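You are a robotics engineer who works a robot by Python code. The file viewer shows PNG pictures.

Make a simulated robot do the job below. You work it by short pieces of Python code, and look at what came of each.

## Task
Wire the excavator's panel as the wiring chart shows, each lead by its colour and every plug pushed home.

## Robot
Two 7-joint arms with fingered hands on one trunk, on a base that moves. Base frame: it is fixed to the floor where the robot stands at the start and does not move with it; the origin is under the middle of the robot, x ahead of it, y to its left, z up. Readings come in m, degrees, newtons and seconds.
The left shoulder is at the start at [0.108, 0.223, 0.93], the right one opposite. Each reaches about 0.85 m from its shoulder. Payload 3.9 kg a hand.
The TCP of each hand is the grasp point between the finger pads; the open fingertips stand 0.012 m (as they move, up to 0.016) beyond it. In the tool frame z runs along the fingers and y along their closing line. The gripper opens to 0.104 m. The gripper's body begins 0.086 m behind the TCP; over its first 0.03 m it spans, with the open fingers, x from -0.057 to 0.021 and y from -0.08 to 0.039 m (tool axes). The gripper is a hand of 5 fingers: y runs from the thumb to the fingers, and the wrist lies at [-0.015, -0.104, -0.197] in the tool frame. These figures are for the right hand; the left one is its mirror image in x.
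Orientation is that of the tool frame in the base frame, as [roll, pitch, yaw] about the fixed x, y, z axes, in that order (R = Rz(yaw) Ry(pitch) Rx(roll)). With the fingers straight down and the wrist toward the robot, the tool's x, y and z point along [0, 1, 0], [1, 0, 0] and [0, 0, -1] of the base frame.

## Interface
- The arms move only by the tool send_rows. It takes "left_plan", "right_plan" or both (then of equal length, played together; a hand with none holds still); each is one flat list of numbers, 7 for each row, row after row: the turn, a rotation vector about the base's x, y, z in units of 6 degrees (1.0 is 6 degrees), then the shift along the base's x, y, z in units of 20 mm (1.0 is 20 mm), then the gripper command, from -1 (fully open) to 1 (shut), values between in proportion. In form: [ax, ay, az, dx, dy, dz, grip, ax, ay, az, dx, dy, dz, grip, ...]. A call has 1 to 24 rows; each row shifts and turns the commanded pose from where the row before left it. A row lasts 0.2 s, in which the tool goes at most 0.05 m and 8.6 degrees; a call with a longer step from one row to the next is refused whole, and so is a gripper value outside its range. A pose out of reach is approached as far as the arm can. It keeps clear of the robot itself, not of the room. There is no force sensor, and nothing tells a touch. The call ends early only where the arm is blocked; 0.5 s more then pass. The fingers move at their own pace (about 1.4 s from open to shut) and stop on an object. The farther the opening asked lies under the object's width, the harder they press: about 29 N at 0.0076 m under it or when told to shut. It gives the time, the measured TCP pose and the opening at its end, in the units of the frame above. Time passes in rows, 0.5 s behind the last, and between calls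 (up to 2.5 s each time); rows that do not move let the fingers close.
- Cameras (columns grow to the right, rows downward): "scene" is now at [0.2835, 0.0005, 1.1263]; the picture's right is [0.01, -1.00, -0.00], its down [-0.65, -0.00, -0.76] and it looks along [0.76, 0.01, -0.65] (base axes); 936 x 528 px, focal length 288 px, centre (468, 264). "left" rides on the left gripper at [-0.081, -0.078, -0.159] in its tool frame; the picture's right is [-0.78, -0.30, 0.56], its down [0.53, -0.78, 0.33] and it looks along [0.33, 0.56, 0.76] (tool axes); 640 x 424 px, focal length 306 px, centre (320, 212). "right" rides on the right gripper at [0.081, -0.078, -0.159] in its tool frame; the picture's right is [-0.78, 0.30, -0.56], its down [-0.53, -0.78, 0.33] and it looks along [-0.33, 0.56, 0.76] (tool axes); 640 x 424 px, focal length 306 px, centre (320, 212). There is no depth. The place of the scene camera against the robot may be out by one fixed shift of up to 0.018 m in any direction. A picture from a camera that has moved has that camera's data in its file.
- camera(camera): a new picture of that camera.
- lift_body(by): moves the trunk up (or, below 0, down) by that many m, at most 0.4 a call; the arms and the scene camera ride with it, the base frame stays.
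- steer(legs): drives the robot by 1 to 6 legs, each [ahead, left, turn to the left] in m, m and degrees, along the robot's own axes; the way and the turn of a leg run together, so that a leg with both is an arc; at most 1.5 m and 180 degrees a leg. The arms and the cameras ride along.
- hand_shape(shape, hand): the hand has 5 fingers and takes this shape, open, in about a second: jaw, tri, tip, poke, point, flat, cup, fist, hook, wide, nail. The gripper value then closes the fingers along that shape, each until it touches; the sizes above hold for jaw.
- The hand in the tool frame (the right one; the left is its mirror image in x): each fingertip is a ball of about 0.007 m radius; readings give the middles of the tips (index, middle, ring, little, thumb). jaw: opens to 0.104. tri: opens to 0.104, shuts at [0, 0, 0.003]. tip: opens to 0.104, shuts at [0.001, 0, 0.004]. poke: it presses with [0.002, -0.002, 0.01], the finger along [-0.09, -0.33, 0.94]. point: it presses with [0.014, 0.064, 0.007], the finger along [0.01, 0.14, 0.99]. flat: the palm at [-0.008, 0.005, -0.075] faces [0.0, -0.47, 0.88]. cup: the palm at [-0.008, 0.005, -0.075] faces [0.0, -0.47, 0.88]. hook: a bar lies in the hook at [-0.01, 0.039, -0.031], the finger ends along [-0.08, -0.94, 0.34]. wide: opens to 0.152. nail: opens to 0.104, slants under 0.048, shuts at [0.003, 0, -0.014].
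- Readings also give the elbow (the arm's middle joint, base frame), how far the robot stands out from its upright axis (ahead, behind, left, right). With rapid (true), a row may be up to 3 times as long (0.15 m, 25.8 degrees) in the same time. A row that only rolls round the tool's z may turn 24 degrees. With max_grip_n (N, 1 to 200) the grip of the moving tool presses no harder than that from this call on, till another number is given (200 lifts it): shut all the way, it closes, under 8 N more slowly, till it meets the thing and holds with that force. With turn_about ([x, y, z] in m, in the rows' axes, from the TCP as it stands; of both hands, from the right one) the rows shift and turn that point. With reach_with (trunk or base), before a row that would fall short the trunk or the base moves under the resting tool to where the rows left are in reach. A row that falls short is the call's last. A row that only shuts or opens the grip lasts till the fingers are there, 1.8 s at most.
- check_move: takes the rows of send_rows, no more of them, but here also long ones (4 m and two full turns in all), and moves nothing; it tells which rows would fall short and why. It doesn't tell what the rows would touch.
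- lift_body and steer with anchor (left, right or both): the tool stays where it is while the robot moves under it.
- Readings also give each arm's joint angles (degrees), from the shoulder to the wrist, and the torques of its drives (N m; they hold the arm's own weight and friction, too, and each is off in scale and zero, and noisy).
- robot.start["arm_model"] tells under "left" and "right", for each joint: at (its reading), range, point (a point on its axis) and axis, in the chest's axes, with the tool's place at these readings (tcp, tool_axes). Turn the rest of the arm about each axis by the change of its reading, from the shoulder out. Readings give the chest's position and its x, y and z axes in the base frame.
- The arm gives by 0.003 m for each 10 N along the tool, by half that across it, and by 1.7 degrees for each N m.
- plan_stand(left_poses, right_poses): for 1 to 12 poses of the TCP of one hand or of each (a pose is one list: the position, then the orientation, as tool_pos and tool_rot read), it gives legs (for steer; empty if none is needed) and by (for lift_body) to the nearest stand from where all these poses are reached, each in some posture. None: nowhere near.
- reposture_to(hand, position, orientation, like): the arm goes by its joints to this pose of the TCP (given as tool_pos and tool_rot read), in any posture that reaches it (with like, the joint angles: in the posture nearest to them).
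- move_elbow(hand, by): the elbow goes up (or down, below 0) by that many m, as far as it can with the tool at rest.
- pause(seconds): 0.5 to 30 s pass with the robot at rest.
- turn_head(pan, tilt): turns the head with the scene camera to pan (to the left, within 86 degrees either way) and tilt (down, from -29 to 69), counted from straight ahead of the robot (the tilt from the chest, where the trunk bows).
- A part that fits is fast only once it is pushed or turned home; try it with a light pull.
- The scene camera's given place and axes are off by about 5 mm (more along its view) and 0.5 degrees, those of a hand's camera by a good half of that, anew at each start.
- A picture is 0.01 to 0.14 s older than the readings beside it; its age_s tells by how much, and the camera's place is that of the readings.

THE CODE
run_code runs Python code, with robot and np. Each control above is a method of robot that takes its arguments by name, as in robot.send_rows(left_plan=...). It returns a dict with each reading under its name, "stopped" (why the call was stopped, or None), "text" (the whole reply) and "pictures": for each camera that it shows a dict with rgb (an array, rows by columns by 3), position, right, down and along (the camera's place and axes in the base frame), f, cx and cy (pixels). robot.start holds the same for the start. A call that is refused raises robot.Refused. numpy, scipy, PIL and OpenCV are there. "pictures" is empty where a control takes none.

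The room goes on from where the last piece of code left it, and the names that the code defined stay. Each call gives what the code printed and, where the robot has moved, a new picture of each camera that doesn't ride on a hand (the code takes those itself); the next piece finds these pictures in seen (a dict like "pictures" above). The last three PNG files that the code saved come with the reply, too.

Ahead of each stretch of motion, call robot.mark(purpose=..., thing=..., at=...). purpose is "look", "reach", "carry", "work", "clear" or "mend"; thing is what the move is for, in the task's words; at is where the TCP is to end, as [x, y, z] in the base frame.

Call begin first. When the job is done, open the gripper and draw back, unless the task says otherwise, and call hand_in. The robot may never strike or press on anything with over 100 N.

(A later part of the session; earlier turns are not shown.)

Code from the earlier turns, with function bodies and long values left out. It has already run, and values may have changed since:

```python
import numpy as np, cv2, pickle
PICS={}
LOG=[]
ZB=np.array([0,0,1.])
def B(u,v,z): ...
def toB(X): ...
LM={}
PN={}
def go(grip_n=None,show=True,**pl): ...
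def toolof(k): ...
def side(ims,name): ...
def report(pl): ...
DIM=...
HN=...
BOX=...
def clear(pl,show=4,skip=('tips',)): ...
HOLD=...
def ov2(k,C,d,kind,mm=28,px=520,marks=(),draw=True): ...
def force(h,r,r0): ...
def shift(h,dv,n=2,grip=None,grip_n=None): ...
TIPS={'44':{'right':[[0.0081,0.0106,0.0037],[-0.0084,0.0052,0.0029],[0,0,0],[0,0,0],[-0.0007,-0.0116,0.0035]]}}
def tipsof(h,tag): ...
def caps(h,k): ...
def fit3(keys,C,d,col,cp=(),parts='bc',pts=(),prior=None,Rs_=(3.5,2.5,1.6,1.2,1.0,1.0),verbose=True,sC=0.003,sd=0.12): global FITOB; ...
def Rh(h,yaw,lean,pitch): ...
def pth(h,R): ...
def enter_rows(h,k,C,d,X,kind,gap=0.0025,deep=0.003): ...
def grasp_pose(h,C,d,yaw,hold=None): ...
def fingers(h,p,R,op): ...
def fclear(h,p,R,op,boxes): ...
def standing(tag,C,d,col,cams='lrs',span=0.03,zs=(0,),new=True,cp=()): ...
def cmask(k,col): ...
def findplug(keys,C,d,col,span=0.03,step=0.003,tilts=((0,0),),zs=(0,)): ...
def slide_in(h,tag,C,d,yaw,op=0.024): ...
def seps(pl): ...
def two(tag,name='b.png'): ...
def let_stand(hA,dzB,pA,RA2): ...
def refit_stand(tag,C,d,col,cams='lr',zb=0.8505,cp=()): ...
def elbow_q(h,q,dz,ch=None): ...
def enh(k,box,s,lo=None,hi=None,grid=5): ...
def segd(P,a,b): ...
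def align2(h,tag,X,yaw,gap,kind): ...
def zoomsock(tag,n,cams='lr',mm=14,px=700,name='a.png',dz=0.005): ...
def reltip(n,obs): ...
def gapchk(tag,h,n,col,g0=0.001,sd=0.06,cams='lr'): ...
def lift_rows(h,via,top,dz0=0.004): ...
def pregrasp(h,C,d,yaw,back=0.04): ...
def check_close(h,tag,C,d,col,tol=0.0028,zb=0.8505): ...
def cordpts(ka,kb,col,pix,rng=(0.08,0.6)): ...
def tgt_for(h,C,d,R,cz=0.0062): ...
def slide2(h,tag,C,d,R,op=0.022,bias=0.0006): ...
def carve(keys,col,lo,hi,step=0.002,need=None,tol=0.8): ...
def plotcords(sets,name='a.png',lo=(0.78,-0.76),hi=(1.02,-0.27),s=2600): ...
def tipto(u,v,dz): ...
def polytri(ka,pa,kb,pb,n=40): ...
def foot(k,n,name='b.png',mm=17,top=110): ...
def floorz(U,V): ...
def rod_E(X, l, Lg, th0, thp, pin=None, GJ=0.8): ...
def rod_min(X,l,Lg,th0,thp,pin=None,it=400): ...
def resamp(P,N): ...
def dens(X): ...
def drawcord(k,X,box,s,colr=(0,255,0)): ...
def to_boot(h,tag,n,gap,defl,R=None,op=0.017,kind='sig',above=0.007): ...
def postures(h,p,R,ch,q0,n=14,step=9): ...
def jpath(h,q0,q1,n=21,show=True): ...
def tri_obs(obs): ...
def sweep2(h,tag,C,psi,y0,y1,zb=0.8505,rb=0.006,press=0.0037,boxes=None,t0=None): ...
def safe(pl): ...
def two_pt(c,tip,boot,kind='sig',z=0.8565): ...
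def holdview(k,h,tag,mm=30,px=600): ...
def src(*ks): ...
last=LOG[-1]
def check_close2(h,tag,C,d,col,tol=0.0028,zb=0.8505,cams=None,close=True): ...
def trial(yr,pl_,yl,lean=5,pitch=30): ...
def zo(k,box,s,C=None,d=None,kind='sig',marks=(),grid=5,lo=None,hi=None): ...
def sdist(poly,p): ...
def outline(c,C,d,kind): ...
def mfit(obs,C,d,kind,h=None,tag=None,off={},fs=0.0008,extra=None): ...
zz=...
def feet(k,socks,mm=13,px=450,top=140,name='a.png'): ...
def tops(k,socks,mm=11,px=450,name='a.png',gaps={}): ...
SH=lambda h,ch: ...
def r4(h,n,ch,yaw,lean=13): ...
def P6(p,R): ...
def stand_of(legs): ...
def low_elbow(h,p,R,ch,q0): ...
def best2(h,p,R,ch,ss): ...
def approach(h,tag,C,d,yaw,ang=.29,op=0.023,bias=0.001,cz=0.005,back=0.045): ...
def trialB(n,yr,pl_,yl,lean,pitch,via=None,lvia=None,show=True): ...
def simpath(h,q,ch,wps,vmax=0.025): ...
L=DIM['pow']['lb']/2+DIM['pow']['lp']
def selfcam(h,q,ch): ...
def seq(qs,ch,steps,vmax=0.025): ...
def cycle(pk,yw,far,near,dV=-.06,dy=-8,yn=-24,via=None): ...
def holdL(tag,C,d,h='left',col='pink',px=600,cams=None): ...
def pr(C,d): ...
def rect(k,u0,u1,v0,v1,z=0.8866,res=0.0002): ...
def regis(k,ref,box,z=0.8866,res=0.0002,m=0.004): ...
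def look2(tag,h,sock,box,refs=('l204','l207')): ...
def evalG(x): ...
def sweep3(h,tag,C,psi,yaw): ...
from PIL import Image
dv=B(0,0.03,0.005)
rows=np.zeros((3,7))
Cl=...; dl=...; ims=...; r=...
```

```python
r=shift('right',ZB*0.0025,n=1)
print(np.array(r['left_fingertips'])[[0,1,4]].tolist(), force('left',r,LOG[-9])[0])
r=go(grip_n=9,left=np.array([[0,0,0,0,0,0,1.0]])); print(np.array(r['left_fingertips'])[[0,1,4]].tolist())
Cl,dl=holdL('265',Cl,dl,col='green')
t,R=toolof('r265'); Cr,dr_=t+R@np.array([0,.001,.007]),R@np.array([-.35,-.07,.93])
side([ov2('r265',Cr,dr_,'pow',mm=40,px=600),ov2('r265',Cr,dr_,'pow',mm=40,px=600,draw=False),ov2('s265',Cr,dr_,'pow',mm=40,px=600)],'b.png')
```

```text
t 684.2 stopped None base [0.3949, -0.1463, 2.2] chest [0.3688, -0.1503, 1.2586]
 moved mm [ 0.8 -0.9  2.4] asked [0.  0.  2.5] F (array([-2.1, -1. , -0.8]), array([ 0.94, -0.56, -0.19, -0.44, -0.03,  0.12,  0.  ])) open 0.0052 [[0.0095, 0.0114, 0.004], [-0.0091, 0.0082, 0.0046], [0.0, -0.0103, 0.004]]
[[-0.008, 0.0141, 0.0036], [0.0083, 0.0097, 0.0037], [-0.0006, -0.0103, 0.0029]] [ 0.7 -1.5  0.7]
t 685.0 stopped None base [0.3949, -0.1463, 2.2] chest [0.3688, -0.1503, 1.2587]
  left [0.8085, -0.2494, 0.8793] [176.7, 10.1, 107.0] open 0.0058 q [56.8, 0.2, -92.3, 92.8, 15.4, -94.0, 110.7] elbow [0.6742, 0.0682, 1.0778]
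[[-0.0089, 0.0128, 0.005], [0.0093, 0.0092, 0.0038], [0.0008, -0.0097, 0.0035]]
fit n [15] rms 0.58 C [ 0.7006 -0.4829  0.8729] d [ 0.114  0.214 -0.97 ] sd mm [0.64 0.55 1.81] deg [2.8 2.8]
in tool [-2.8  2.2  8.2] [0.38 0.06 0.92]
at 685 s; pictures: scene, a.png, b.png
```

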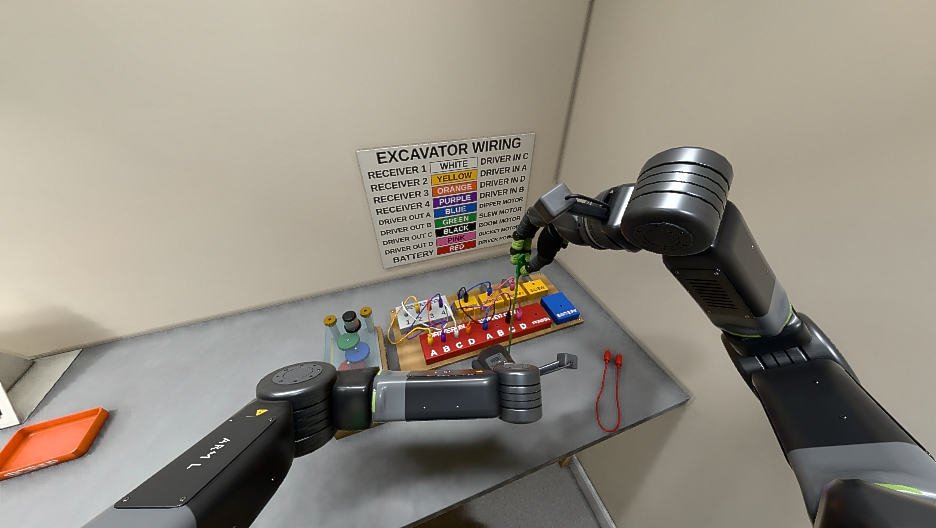

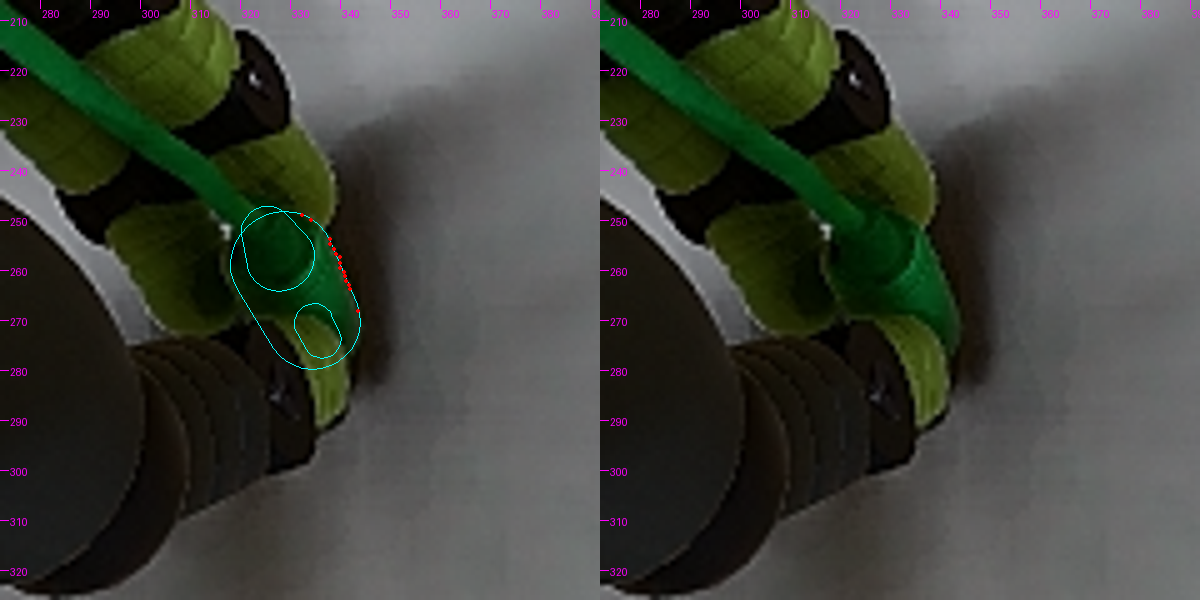

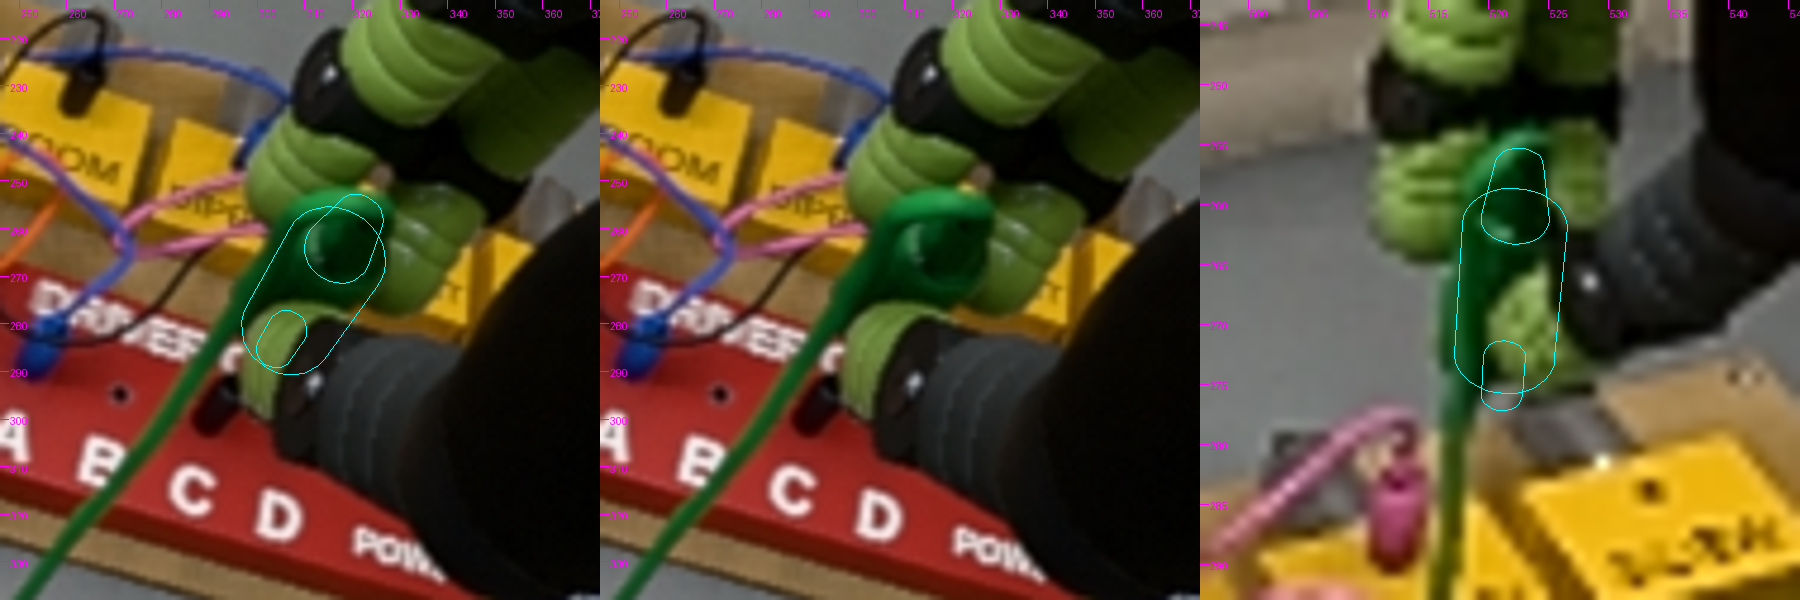

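```python
t,R=toolof('l265'); HOLD['left']=(R.T@(Cl-t),R.T@dl)
HOLD['right']=(np.array([0,.0015,.007]),np.array([-.35,-.07,.93])/np.linalg.norm([-.35,-.07,.93]))
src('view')
viaR=[(B(.722,-.535,1.165),Rh('right',-9,13,10),1),(B(.765,-.615,1.125),Rh('right',-9,13,10),1),(B(.84,-.68,1.07),Rh('right',-10,11,4),1)]
lvia=[(B(.705,-.485,.905),Rh('left',-4,11,8),1),(B(.73,-.505,.935),Rh('left',-14,13,15),1)]
for yr in (-8,-12,-16):
    pl,pR,RR=trialB('Slew',yr,(.77,-.53,.945),-22,15,20,via=viaR,lvia=lvia); seps(pl); print(toB(pR),toB(RR[:,2]))
```

```text
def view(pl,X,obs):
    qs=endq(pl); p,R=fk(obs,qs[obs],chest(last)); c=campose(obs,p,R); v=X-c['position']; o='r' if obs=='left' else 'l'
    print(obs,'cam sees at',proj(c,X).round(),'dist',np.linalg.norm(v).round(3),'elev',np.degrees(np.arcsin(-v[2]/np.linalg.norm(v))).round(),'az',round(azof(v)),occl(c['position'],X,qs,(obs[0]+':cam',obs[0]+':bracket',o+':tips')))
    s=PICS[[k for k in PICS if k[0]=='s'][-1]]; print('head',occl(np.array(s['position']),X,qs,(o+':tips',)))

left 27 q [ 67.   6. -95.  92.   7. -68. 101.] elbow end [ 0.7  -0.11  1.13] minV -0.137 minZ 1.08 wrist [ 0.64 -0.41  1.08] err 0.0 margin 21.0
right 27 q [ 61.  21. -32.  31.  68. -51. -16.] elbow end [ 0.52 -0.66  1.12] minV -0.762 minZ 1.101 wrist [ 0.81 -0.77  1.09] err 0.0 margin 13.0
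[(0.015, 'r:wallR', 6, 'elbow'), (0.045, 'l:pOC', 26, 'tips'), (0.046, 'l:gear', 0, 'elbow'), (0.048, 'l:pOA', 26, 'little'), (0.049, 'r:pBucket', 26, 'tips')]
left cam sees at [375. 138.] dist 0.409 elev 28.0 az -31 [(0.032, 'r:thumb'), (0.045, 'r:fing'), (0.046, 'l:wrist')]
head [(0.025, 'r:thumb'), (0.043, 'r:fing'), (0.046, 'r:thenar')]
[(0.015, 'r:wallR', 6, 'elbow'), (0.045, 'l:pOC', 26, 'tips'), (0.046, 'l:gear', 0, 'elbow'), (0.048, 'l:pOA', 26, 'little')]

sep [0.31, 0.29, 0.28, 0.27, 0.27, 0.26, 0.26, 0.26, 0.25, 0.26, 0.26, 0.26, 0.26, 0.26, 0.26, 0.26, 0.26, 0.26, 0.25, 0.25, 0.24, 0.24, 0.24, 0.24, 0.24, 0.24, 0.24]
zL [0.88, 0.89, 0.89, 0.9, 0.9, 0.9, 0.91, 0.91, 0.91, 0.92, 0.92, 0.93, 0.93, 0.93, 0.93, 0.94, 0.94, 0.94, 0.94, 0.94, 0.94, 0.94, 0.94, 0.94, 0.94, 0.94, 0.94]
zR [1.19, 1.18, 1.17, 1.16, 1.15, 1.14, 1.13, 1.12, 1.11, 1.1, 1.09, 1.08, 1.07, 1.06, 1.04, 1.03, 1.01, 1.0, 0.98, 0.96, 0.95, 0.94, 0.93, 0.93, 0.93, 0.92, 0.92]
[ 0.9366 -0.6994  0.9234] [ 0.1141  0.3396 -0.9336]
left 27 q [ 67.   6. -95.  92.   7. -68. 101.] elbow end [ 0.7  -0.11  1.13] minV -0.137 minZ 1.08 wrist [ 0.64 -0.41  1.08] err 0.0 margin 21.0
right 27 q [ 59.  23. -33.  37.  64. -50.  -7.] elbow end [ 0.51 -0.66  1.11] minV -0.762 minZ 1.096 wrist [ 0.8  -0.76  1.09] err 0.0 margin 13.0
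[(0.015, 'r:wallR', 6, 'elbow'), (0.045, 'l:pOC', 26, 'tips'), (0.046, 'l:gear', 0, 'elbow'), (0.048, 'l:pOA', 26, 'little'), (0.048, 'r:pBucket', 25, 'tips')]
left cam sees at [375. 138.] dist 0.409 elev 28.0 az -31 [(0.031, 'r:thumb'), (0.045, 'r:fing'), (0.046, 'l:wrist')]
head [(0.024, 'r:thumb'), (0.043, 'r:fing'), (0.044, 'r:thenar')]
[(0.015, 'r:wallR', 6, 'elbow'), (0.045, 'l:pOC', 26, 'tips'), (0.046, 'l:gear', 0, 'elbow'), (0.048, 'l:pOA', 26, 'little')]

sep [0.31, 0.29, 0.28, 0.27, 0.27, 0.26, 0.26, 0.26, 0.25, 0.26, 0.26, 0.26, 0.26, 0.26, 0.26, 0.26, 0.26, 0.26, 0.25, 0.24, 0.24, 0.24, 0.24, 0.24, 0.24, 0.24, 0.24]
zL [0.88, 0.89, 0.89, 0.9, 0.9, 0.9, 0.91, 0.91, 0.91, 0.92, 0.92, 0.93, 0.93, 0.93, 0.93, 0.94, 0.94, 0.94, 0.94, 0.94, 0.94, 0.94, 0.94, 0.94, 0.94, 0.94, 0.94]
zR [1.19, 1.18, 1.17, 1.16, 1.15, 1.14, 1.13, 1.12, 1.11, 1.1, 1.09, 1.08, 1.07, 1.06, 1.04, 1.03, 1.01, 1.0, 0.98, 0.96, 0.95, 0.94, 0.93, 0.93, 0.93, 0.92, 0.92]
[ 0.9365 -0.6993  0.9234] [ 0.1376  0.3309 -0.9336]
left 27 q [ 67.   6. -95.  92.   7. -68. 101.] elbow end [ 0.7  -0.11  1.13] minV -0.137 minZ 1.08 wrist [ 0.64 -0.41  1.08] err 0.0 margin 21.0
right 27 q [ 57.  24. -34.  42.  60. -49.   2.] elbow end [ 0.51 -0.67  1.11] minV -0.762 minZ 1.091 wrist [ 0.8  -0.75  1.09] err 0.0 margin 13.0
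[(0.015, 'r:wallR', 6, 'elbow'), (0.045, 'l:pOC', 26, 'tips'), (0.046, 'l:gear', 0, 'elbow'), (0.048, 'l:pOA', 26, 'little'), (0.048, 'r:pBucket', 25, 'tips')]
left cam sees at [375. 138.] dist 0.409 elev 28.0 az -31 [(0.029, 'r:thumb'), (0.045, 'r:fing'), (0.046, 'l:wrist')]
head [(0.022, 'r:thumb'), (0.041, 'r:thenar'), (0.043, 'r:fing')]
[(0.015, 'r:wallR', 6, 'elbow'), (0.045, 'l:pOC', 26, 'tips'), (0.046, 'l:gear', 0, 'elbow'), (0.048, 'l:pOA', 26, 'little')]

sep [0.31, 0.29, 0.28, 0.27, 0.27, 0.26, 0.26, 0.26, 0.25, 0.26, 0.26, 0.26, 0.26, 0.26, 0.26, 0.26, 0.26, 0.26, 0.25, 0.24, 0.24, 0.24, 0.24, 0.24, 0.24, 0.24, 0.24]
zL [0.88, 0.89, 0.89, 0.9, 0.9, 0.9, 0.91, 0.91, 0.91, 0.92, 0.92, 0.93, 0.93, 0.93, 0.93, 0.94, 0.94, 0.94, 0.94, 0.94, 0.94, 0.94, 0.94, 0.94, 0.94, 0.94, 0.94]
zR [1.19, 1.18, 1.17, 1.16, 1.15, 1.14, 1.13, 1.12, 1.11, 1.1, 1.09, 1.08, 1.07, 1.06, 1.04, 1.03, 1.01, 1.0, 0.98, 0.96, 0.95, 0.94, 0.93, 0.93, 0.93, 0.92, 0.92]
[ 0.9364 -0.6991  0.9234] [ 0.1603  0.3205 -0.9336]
at 685 s; pictures: none, as the robot has not moved
```

```python
viaR=[(B(.728,-.515,1.165),Rh('right',-9,13,10),1),(B(.785,-.58,1.125),Rh('right',-10,13,10),1),(B(.85,-.668,1.07),Rh('right',-11,12,4),1)]
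pl,pR,RR=trialB('Slew',-12,(.77,-.53,.945),-22,15,20,via=viaR,lvia=lvia); seps(pl); print(safe(pl))
```

```text
left 26 q [ 67.   6. -95.  92.   7. -68. 101.] elbow end [ 0.7  -0.11  1.13] minV -0.137 minZ 1.08 wrist [ 0.64 -0.41  1.08] err 0.0 margin 21.0
right 26 q [ 59.  23. -34.  37.  65. -50.  -6.] elbow end [ 0.51 -0.66  1.11] minV -0.746 minZ 1.097 wrist [ 0.8  -0.76  1.09] err 0.0 margin 13.0
[(0.024, 'r:wallR', 17, 'wrist'), (0.045, 'l:pOC', 25, 'tips'), (0.046, 'l:gear', 0, 'elbow'), (0.048, 'l:pOA', 25, 'little'), (0.048, 'r:pBucket', 24, 'tips')]
left cam sees at [375. 138.] dist 0.409 elev 28.0 az -31 [(0.031, 'r:thumb'), (0.045, 'r:fing'), (0.046, 'l:wrist')]
head [(0.024, 'r:thumb'), (0.043, 'r:fing'), (0.044, 'r:thenar')]
[(0.024, 'r:wallR', 17, 'wrist'), (0.045, 'l:pOC', 25, 'tips'), (0.046, 'l:gear', 0, 'elbow'), (0.048, 'l:pOA', 25, 'little')]

sep [0.31, 0.29, 0.27, 0.26, 0.26, 0.25, 0.25, 0.25, 0.25, 0.25, 0.25, 0.25, 0.26, 0.26, 0.26, 0.26, 0.26, 0.25, 0.25, 0.24, 0.24, 0.24, 0.24, 0.24, 0.24, 0.24]
zL [0.88, 0.89, 0.89, 0.9, 0.9, 0.9, 0.91, 0.91, 0.92, 0.92, 0.92, 0.93, 0.93, 0.93, 0.93, 0.94, 0.94, 0.94, 0.94, 0.94, 0.94, 0.94, 0.94, 0.94, 0.94, 0.94]
zR [1.19, 1.17, 1.16, 1.15, 1.14, 1.13, 1.13, 1.12, 1.11, 1.1, 1.09, 1.08, 1.06, 1.05, 1.03, 1.02, 1.0, 0.98, 0.96, 0.95, 0.94, 0.93, 0.93, 0.93, 0.92, 0.92]
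safe
True
at 685 s; pictures: scene
```

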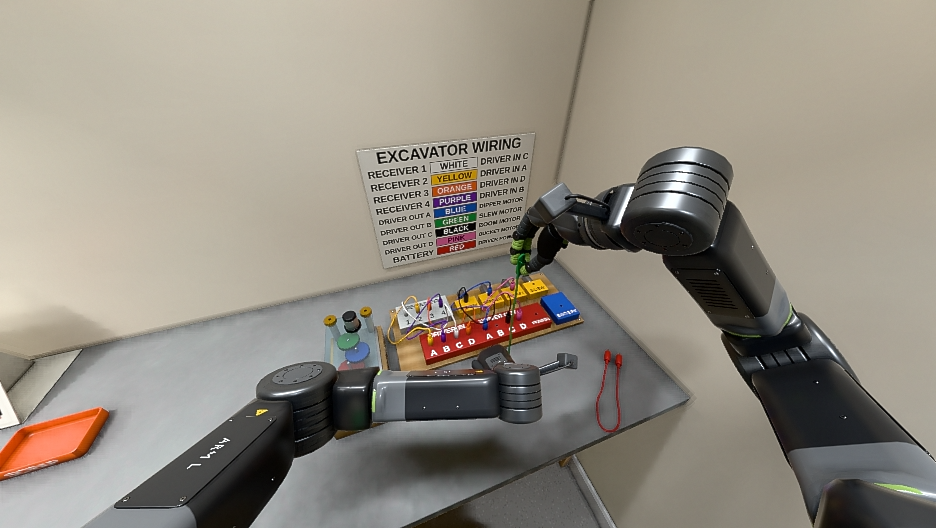

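```python
robot.mark(purpose='carry',thing='green lead to SLEW MOTOR socket',at=pR.tolist())
r=go(grip_n=9,**pl)
print(np.array(r['left_fingertips'])[[0,1,4]].tolist(),np.array(r['right_fingertips'])[[0,1,4]].tolist())
C,d=look2('266','right','Slew',None)
Image.fromarray(np.hstack([PICS['l266']['rgb'],PICS['r266']['rgb']])).save('b.png')
zz('266',C,d,'pow',[LM['Slew']],cams='lrs',mm=34)
```

```text
t 691.4 stopped None base [0.3949, -0.1463, 2.2] chest [0.3704, -0.1489, 1.2598]
  left [0.8955, -0.2757, 0.9433] [159.3, 14.1, 80.3] open 0.0031 q [66.1, 6.0, -95.0, 91.9, 7.0, -67.7, 100.2] elbow [0.6986, 0.1047, 1.1264]
  right [1.1037, -0.3873, 0.9234] [175.5, -20.9, 96.7] open 0.0051 q [58.4, 23.0, -32.2, 37.8, 63.8, -50.0, -6.3] elbow [0.689, -0.4774, 1.1132]
[[-0.0093, 0.0156, 0.0051], [0.009, 0.0041, 0.0016], [0.0013, -0.0068, 0.0026]] [[0.0095, 0.0114, 0.004], [-0.0091, 0.0082, 0.0046], [-0.0004, -0.0099, 0.0032]]
l266 3 marks rms 0.15 pn [ 0.2  0.4 -0.6] [0.04 0.07 0.09]
r266 no marks
s266 4 marks rms 0.1 pn [-0.2 -0.   0.3] [-0.   -0.01 -0.02]
predicted tip [ 0.3 -0.9  7.7] [ 0.003  0.005 -1.   ] [[0.0095, 0.0114, 0.004], [-0.0091, 0.0082, 0.0046], [-0.0257, -0.0042, -0.0654], [-0.0374, -0.0064, -0.0695], [-0.0004, -0.0099, 0.0032]]
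at 691 s; pictures: scene, b.png, a.png
```

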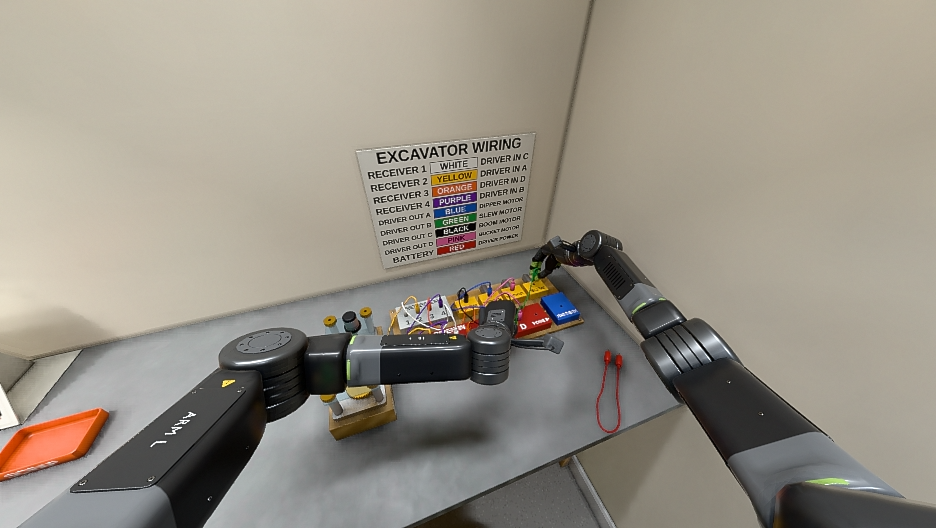

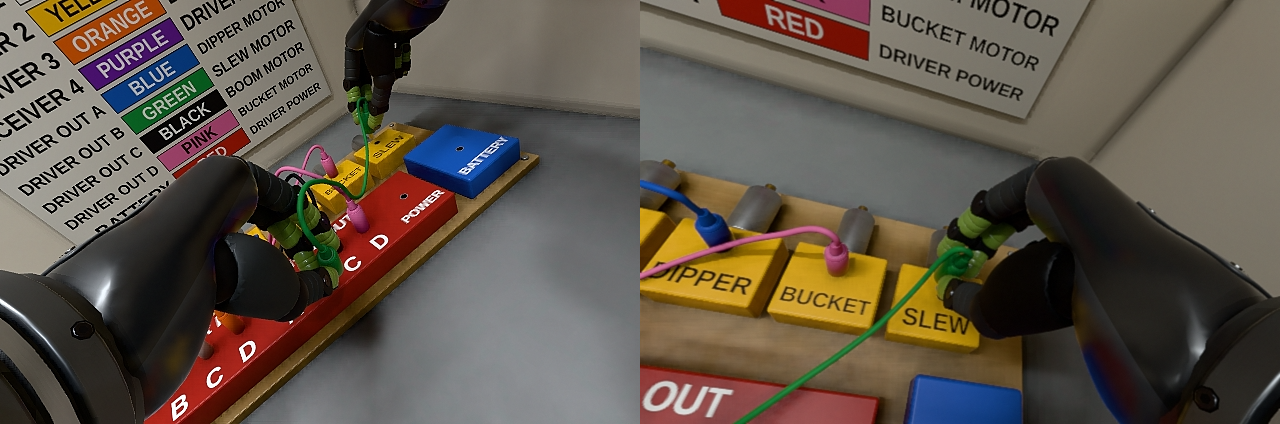

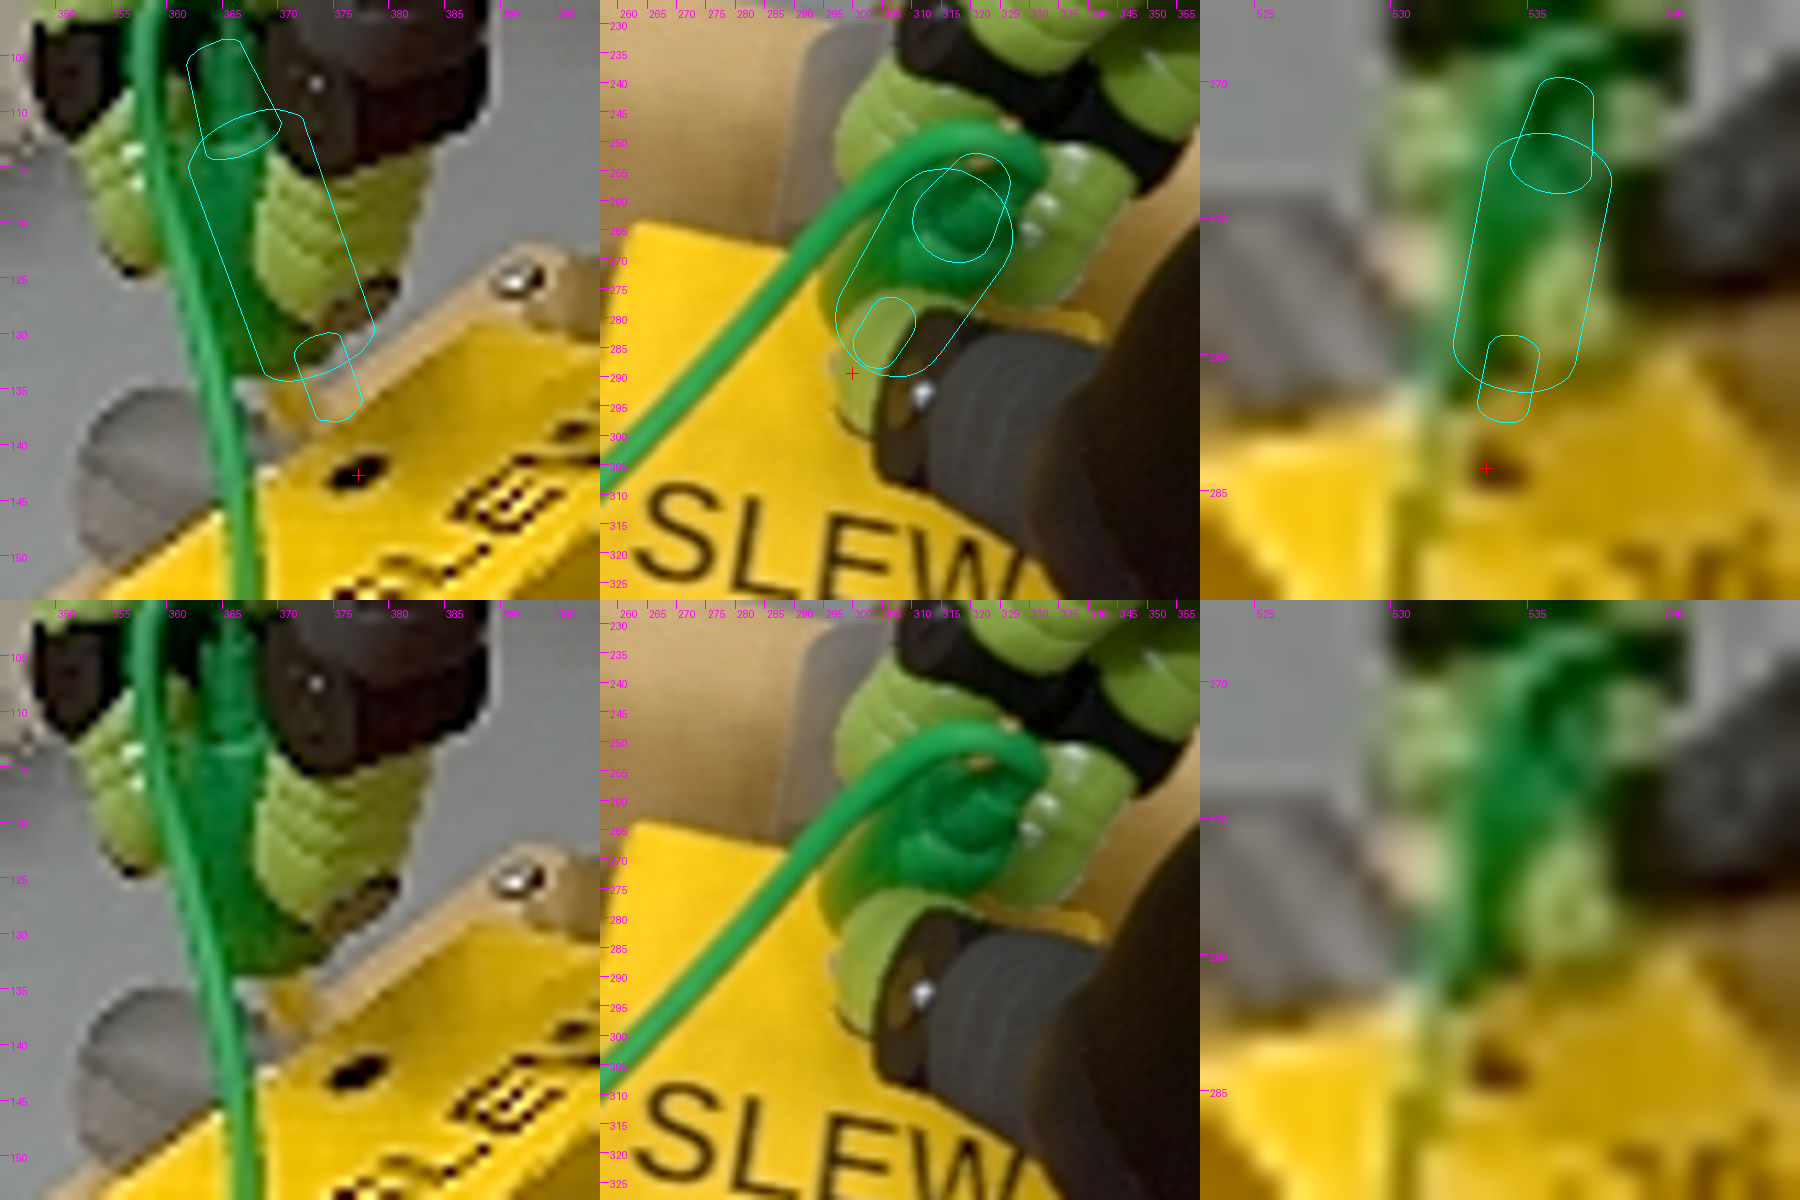

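```python
t,R=toolof('l266'); Cl,dl=t+R@HOLD['left'][0],R@HOLD['left'][1]
TW=t+tipsof('left','266')[[0,1,4]]@R.T
Cl,dl=fit3(['l266'],Cl,dl,'green',caps('left','266'),parts='bc',sd=0.3,prior=lambda C,d:(np.linalg.norm(np.cross(TW-C,d),axis=1)-0.0124)/np.array([.001,.003,.001]))
print((R.T@(Cl-t)*1000).round(1),(R.T@dl).round(2),np.linalg.norm(np.cross(TW-Cl,dl),axis=1))
side([ov2('l266',Cl,dl,'pow',mm=40,px=600),ov2('l266',Cl,dl,'pow',mm=40,px=600,draw=False),ov2('l265',*(lambda tR:(tR[0]+tR[1]@HOLD['left'][0],tR[1]@HOLD['left'][1]))(toolof('l265')),'pow',mm=40,px=600,draw=False)],'a.png')
```

```text
fit n [18] rms 0.9 C [ 0.7741 -0.5361  0.9391] d [ 0.292 -0.015 -0.956] sd mm [0.96 0.14 0.95] deg [0.9 0.8]
[-2.5  3.7  8. ] [ 0.35 -0.07  0.93] [0.0127 0.013  0.012 ]
at 691 s; pictures: a.png
```

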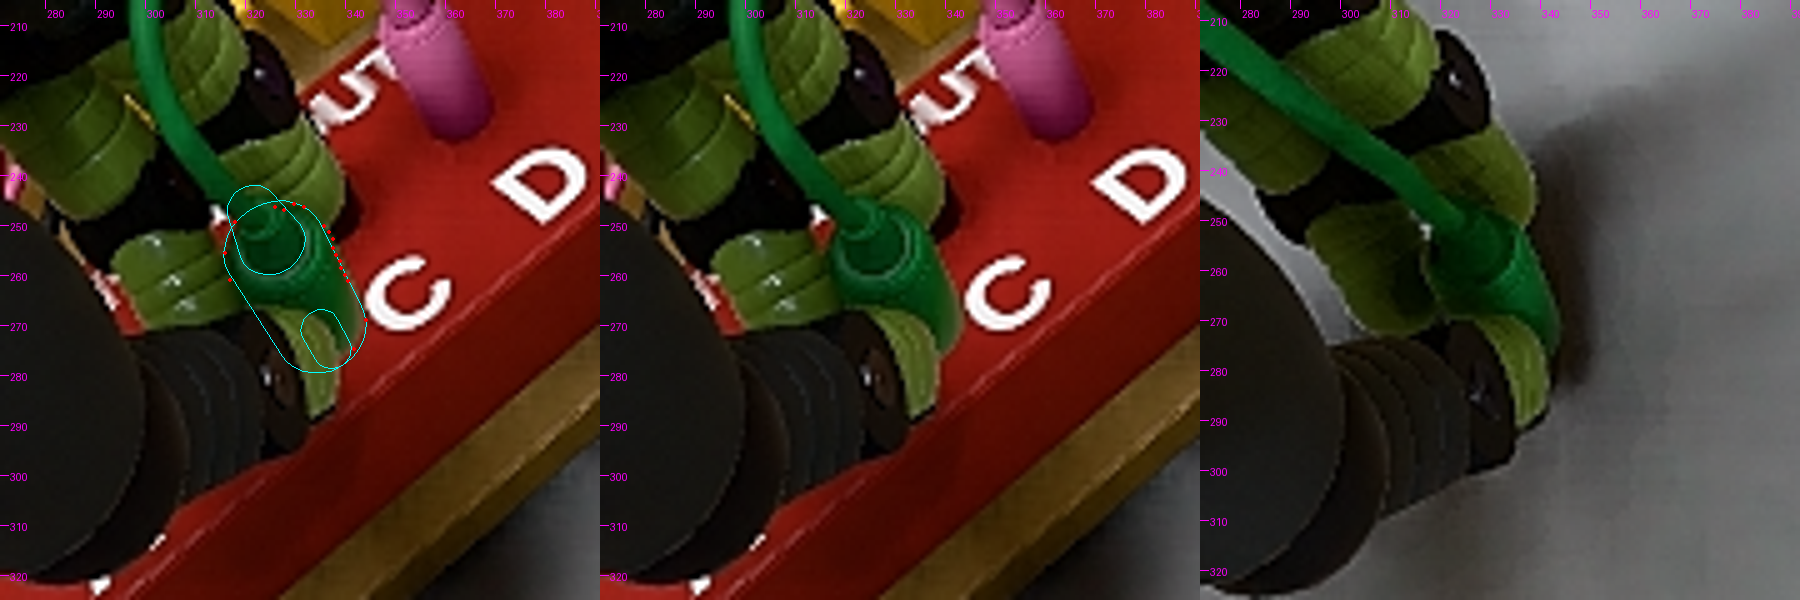

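```python
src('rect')
box=(.903,.926,-.722,-.672)
ims=[]
for ref in ('l204','l207','l257','l266','s266'):
    try:
        d_,a,b=regis('r266',ref,box); ims.append(Image.fromarray(np.clip(b/b.max()*255,0,255).astype(np.uint8)))
    except Exception as e: print(ref,e)
ims.append(Image.fromarray(np.clip(a/a.max()*255,0,255).astype(np.uint8)))
side(ims,'a.png')
```

```text
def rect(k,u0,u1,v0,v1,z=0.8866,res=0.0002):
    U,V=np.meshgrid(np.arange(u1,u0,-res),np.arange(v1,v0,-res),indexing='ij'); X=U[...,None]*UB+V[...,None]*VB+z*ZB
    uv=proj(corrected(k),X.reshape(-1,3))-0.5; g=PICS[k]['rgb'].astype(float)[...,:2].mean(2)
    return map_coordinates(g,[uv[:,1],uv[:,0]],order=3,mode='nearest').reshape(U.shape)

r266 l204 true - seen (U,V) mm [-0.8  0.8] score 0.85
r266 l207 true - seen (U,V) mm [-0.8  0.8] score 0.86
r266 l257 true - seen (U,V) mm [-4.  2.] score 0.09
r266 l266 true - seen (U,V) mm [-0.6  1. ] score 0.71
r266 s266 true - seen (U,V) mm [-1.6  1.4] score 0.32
at 691 s; pictures: a.png
```

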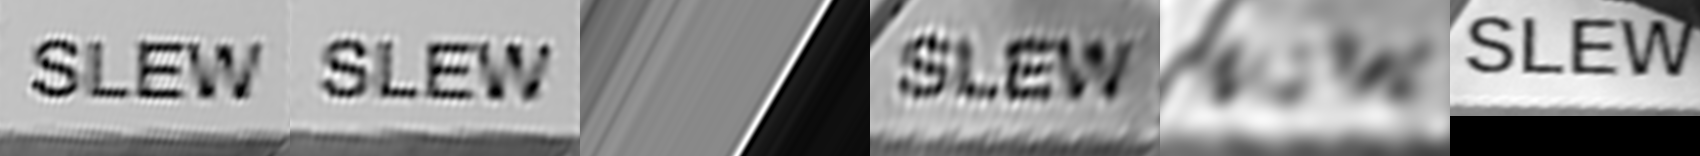

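```python
PN['r266']=PN.get('r266',np.zeros(6))+np.r_[B(-.0008,.0008,0),0,0,0]
pT,RT=toolof('r266'); C=pT+RT@HOLD['right'][0]; d=RT@HOLD['right'][1]
obs=[('l266','tip',[(371.7,138.2)]),('l266','p',[(369.0,135.6),(373.6,135.2)]),('l266','b',[(361.8,116.0),(367.5,133.8),(371.0,133.3),(365,112.0)]),('l266','c',[(363.2,108.0),(363.2,111)]),
     ('r266','b',[(294.2,277.0),(296.5,271.0),(301.5,263.0),(318.5,276.0),(325.0,272.0),(327.5,266.0)]),('r266','c',[(311.5,265.5),(317,271.2),(322.5,270.0)])]
C,d=mfit(obs,C,d,'pow',h='right',tag='266')
print('tip-socket',((toB(C+d*L)-toB(LM['Slew']))*1000).round(1))
zz('266',C,d,'pow',[LM['Slew']],cams='lrs',mm=30)
```

```text
rms 1.0 sd [0.36 0.12 0.44 0.02 0.01] d [ 0.109  0.104 -0.989]
in tool [0.0015 0.0024 0.0067] [-0.238  0.012  0.971] fd [11.5 12.3 12.5]
tip-socket [3.  3.2 8.9]
at 691 s; pictures: a.png
```

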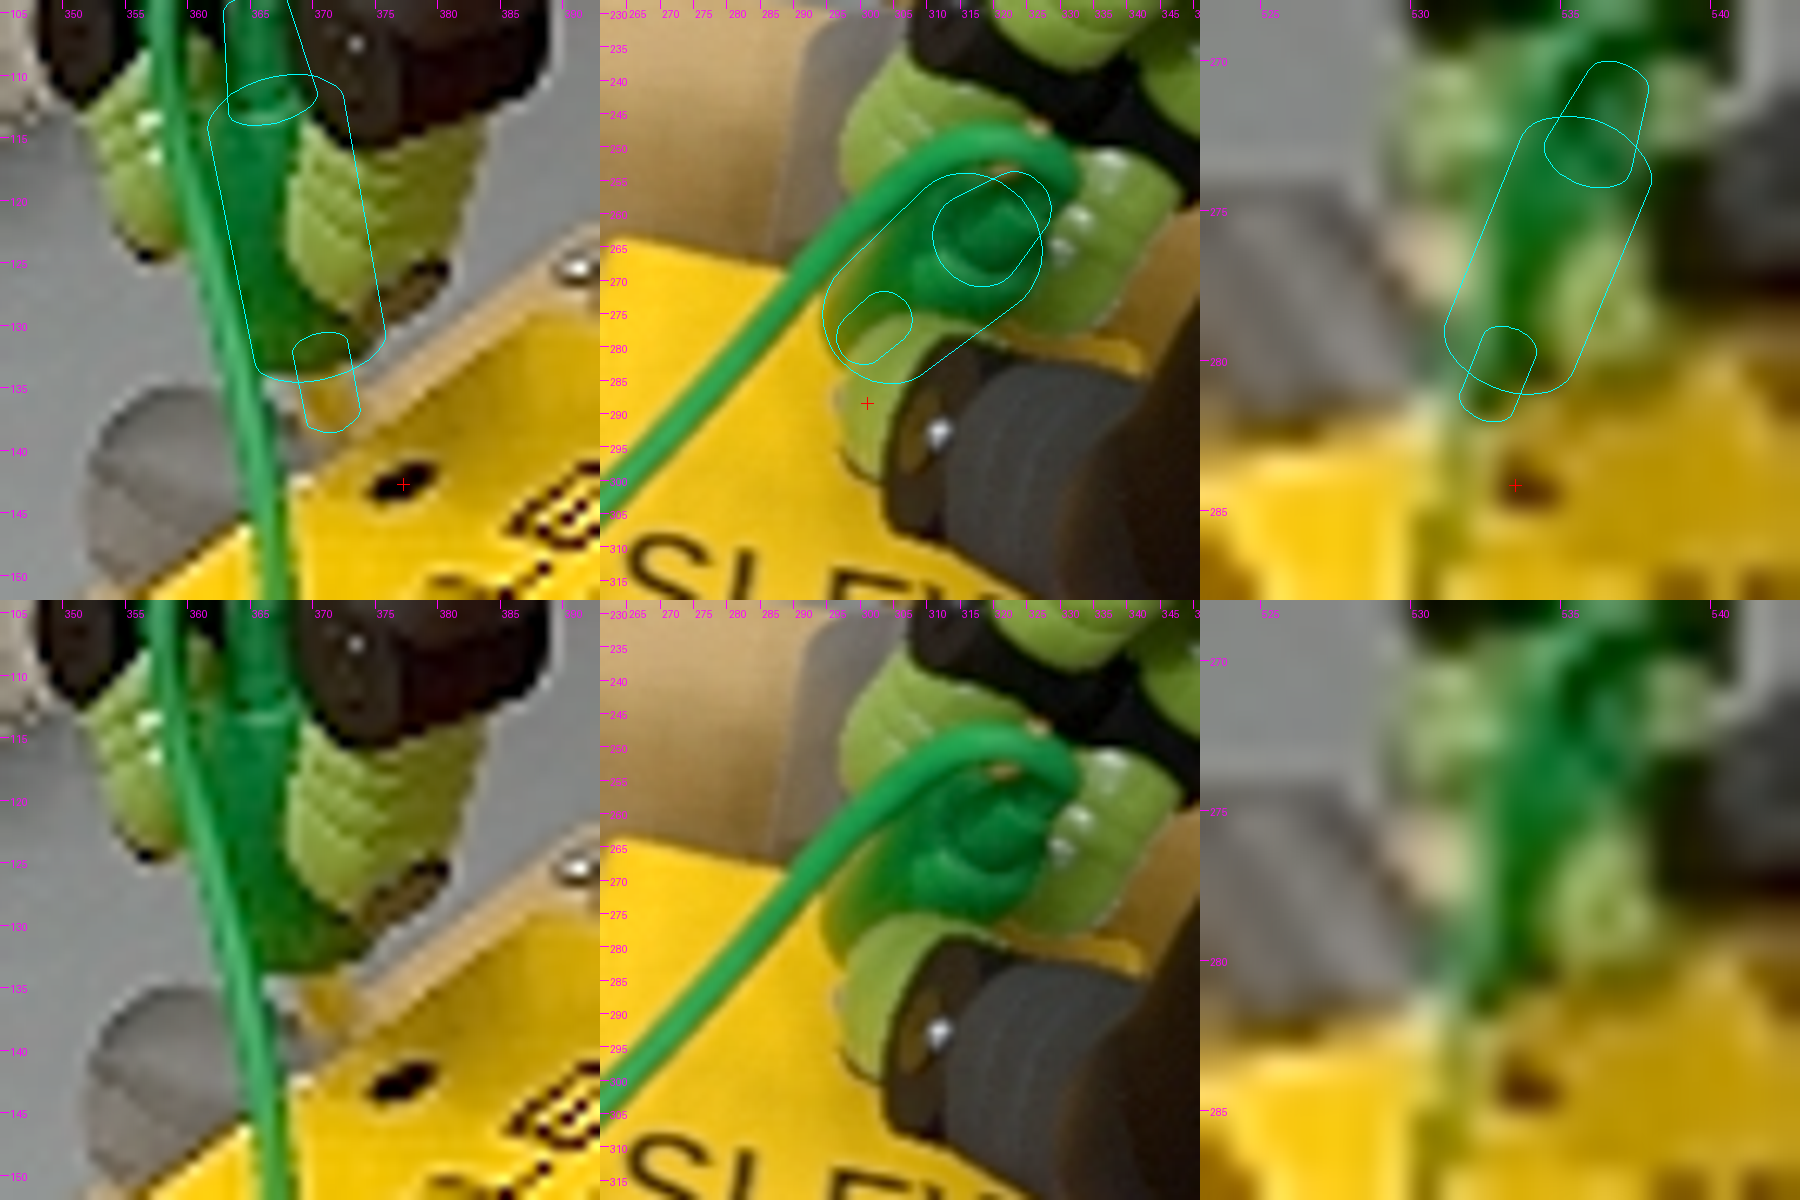

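```python
HOLD['right']=(RT.T@(C-pT),RT.T@d)
rows,pn=enter_rows('right','266',C,d,LM['Slew'],'pow',gap=.0025,deep=.0035)
a=rows[:-3]; pl={'right':a}; report(pl); clear(pl)
if safe(pl):
    robot.mark(purpose='carry',thing='green plug into SLEW MOTOR socket',at=pn.tolist())
    r=go(**pl)
    C,d=look2('267','right','Slew',box)
    zz('267',C,d,'pow',[LM['Slew']],cams='lrs',mm=30); print(TIPS['267']['left'])
```

```text
turn 8.7 shift mm [ 0.1 -0.3 -5.5]
right 3 q [ 63.  21. -37.  34.  57. -53.  -2.] elbow end [ 0.53 -0.65  1.13] minV -0.66 minZ 1.118 wrist [ 0.82 -0.74  1.11] err 0.0 margin 32.0
[(0.031, 'r:wallR', 0, 'wrist'), (0.047, 'r:pBucket', 0, 'tips'), (0.074, 'r:panel', 2, 'mcp'), (0.081, 'arms', 2, ('cam', 'elbow'))]
safe
t 692.4 stopped None base [0.3949, -0.1463, 2.2] chest [0.3707, -0.1485, 1.2598]
  right [1.1034, -0.387, 0.9174] [-179.2, -13.6, 95.2] open 0.0051 q [62.5, 20.6, -37.3, 33.9, 56.8, -52.9, -2.5] elbow [0.7037, -0.4631, 1.1315]
l267 3 marks rms 0.33 pn [-0.2  0.2 -0.4] [0.02 0.06 0.16]
r267 no marks
s267 4 marks rms 0.15 pn [-0.1 -0.1  0.2] [-0.02 -0.01 -0.  ]
r267 l204 true - seen (U,V) mm [-0.8  1.6] score 0.77
r267 l207 true - seen (U,V) mm [-1.   1.6] score 0.8
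predicted tip [-0.2 -0.1  1.8] [-0.002 -0.003 -1.   ] [[0.0095, 0.0114, 0.004], [-0.0091, 0.0082, 0.0046], [-0.0257, -0.0042, -0.0654], [-0.0374, -0.0064, -0.0695], [-0.0004, -0.0099, 0.0032]]
[[-0.0093, 0.0156, 0.0051], [0.009, 0.0041, 0.0016], [0.0247, -0.0037, -0.0649], [0.0371, -0.0063, -0.0695], [0.0013, -0.0068, 0.0026]]
at 692 s; pictures: scene, a.png
```

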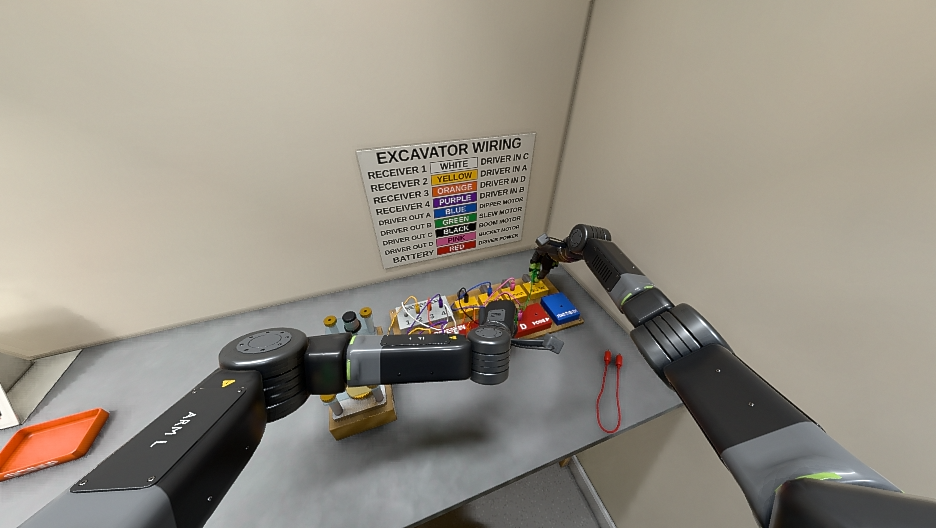

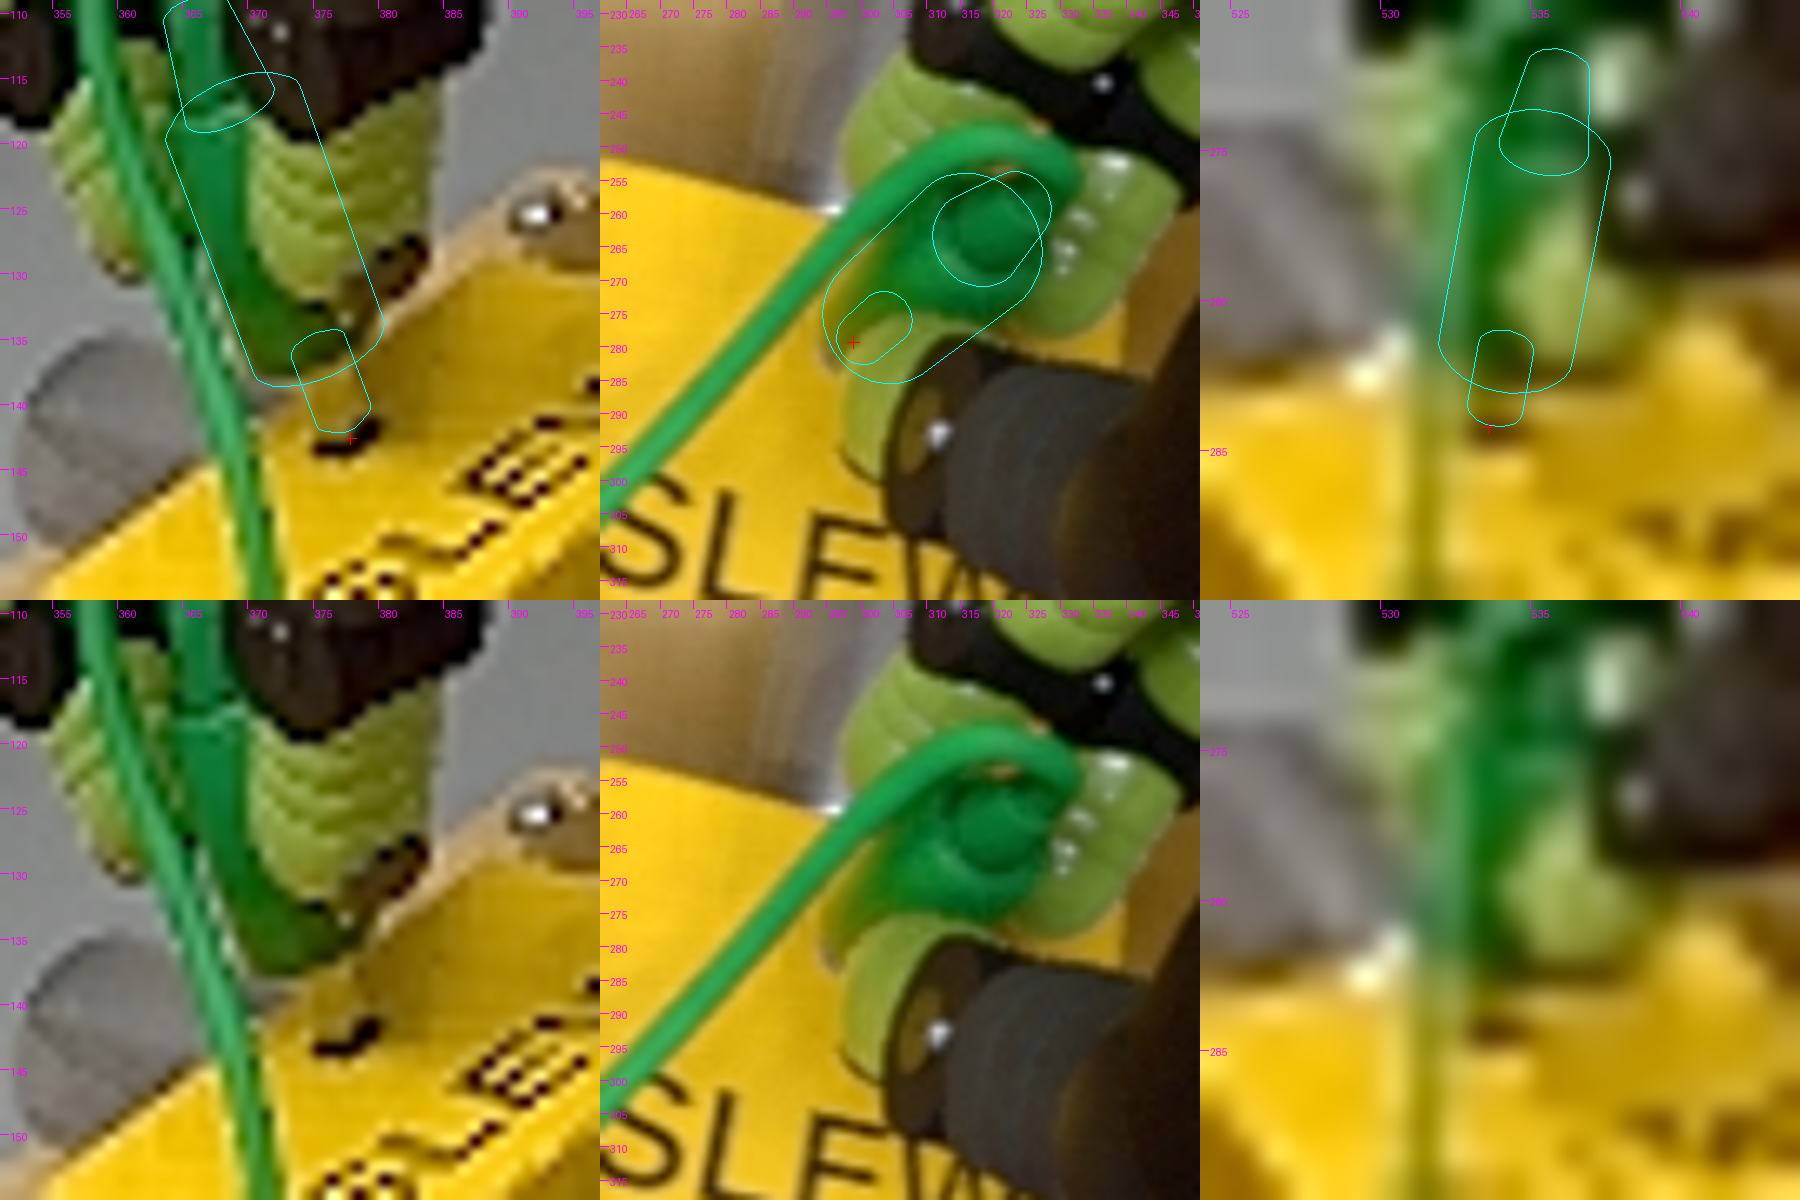

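```python
r0=last
r=shift('right',-ZB*0.006,n=3)
C,d=look2('268','right','Slew',box)
zz('268',C,d,'pow',[LM['Slew']],cams='lrs',mm=30)
```

```text
t 693.3 stopped None base [0.3949, -0.1463, 2.2] chest [0.3705, -0.1489, 1.2598]
 moved mm [ 0.6 -2.6 -5.2] asked [ 0.  0. -6.] F (array([ 1.1, -1.3,  2.6]), array([-2.28, -0.73, -0.7 , -0.64,  0.16, -0.5 , -0.1 ])) open 0.0054 [[0.0095, 0.0114, 0.004], [-0.0086, 0.0091, 0.0035], [-0.0004, -0.0099, 0.0032]]
l268 2 marks rms 0.16 pn [ 0.2  0.3 -0.6] [0.04 0.04 0.05]
r268 no marks
s268 4 marks rms 0.1 pn [-0.2 -0.   0.3] [-0.01 -0.01 -0.01]
r268 l204 true - seen (U,V) mm [-1.2  0.6] score 0.79
r268 l207 true - seen (U,V) mm [-1.4  0.6] score 0.81
predicted tip [ 0.3 -0.9 -1.9] [ 0.001 -0.003 -1.   ] [[0.0095, 0.0114, 0.004], [-0.0086, 0.0091, 0.0035], [-0.0257, -0.0042, -0.0654], [-0.0374, -0.0064, -0.0695], [-0.0004, -0.0099, 0.0032]]
at 693 s; pictures: scene, a.png
```

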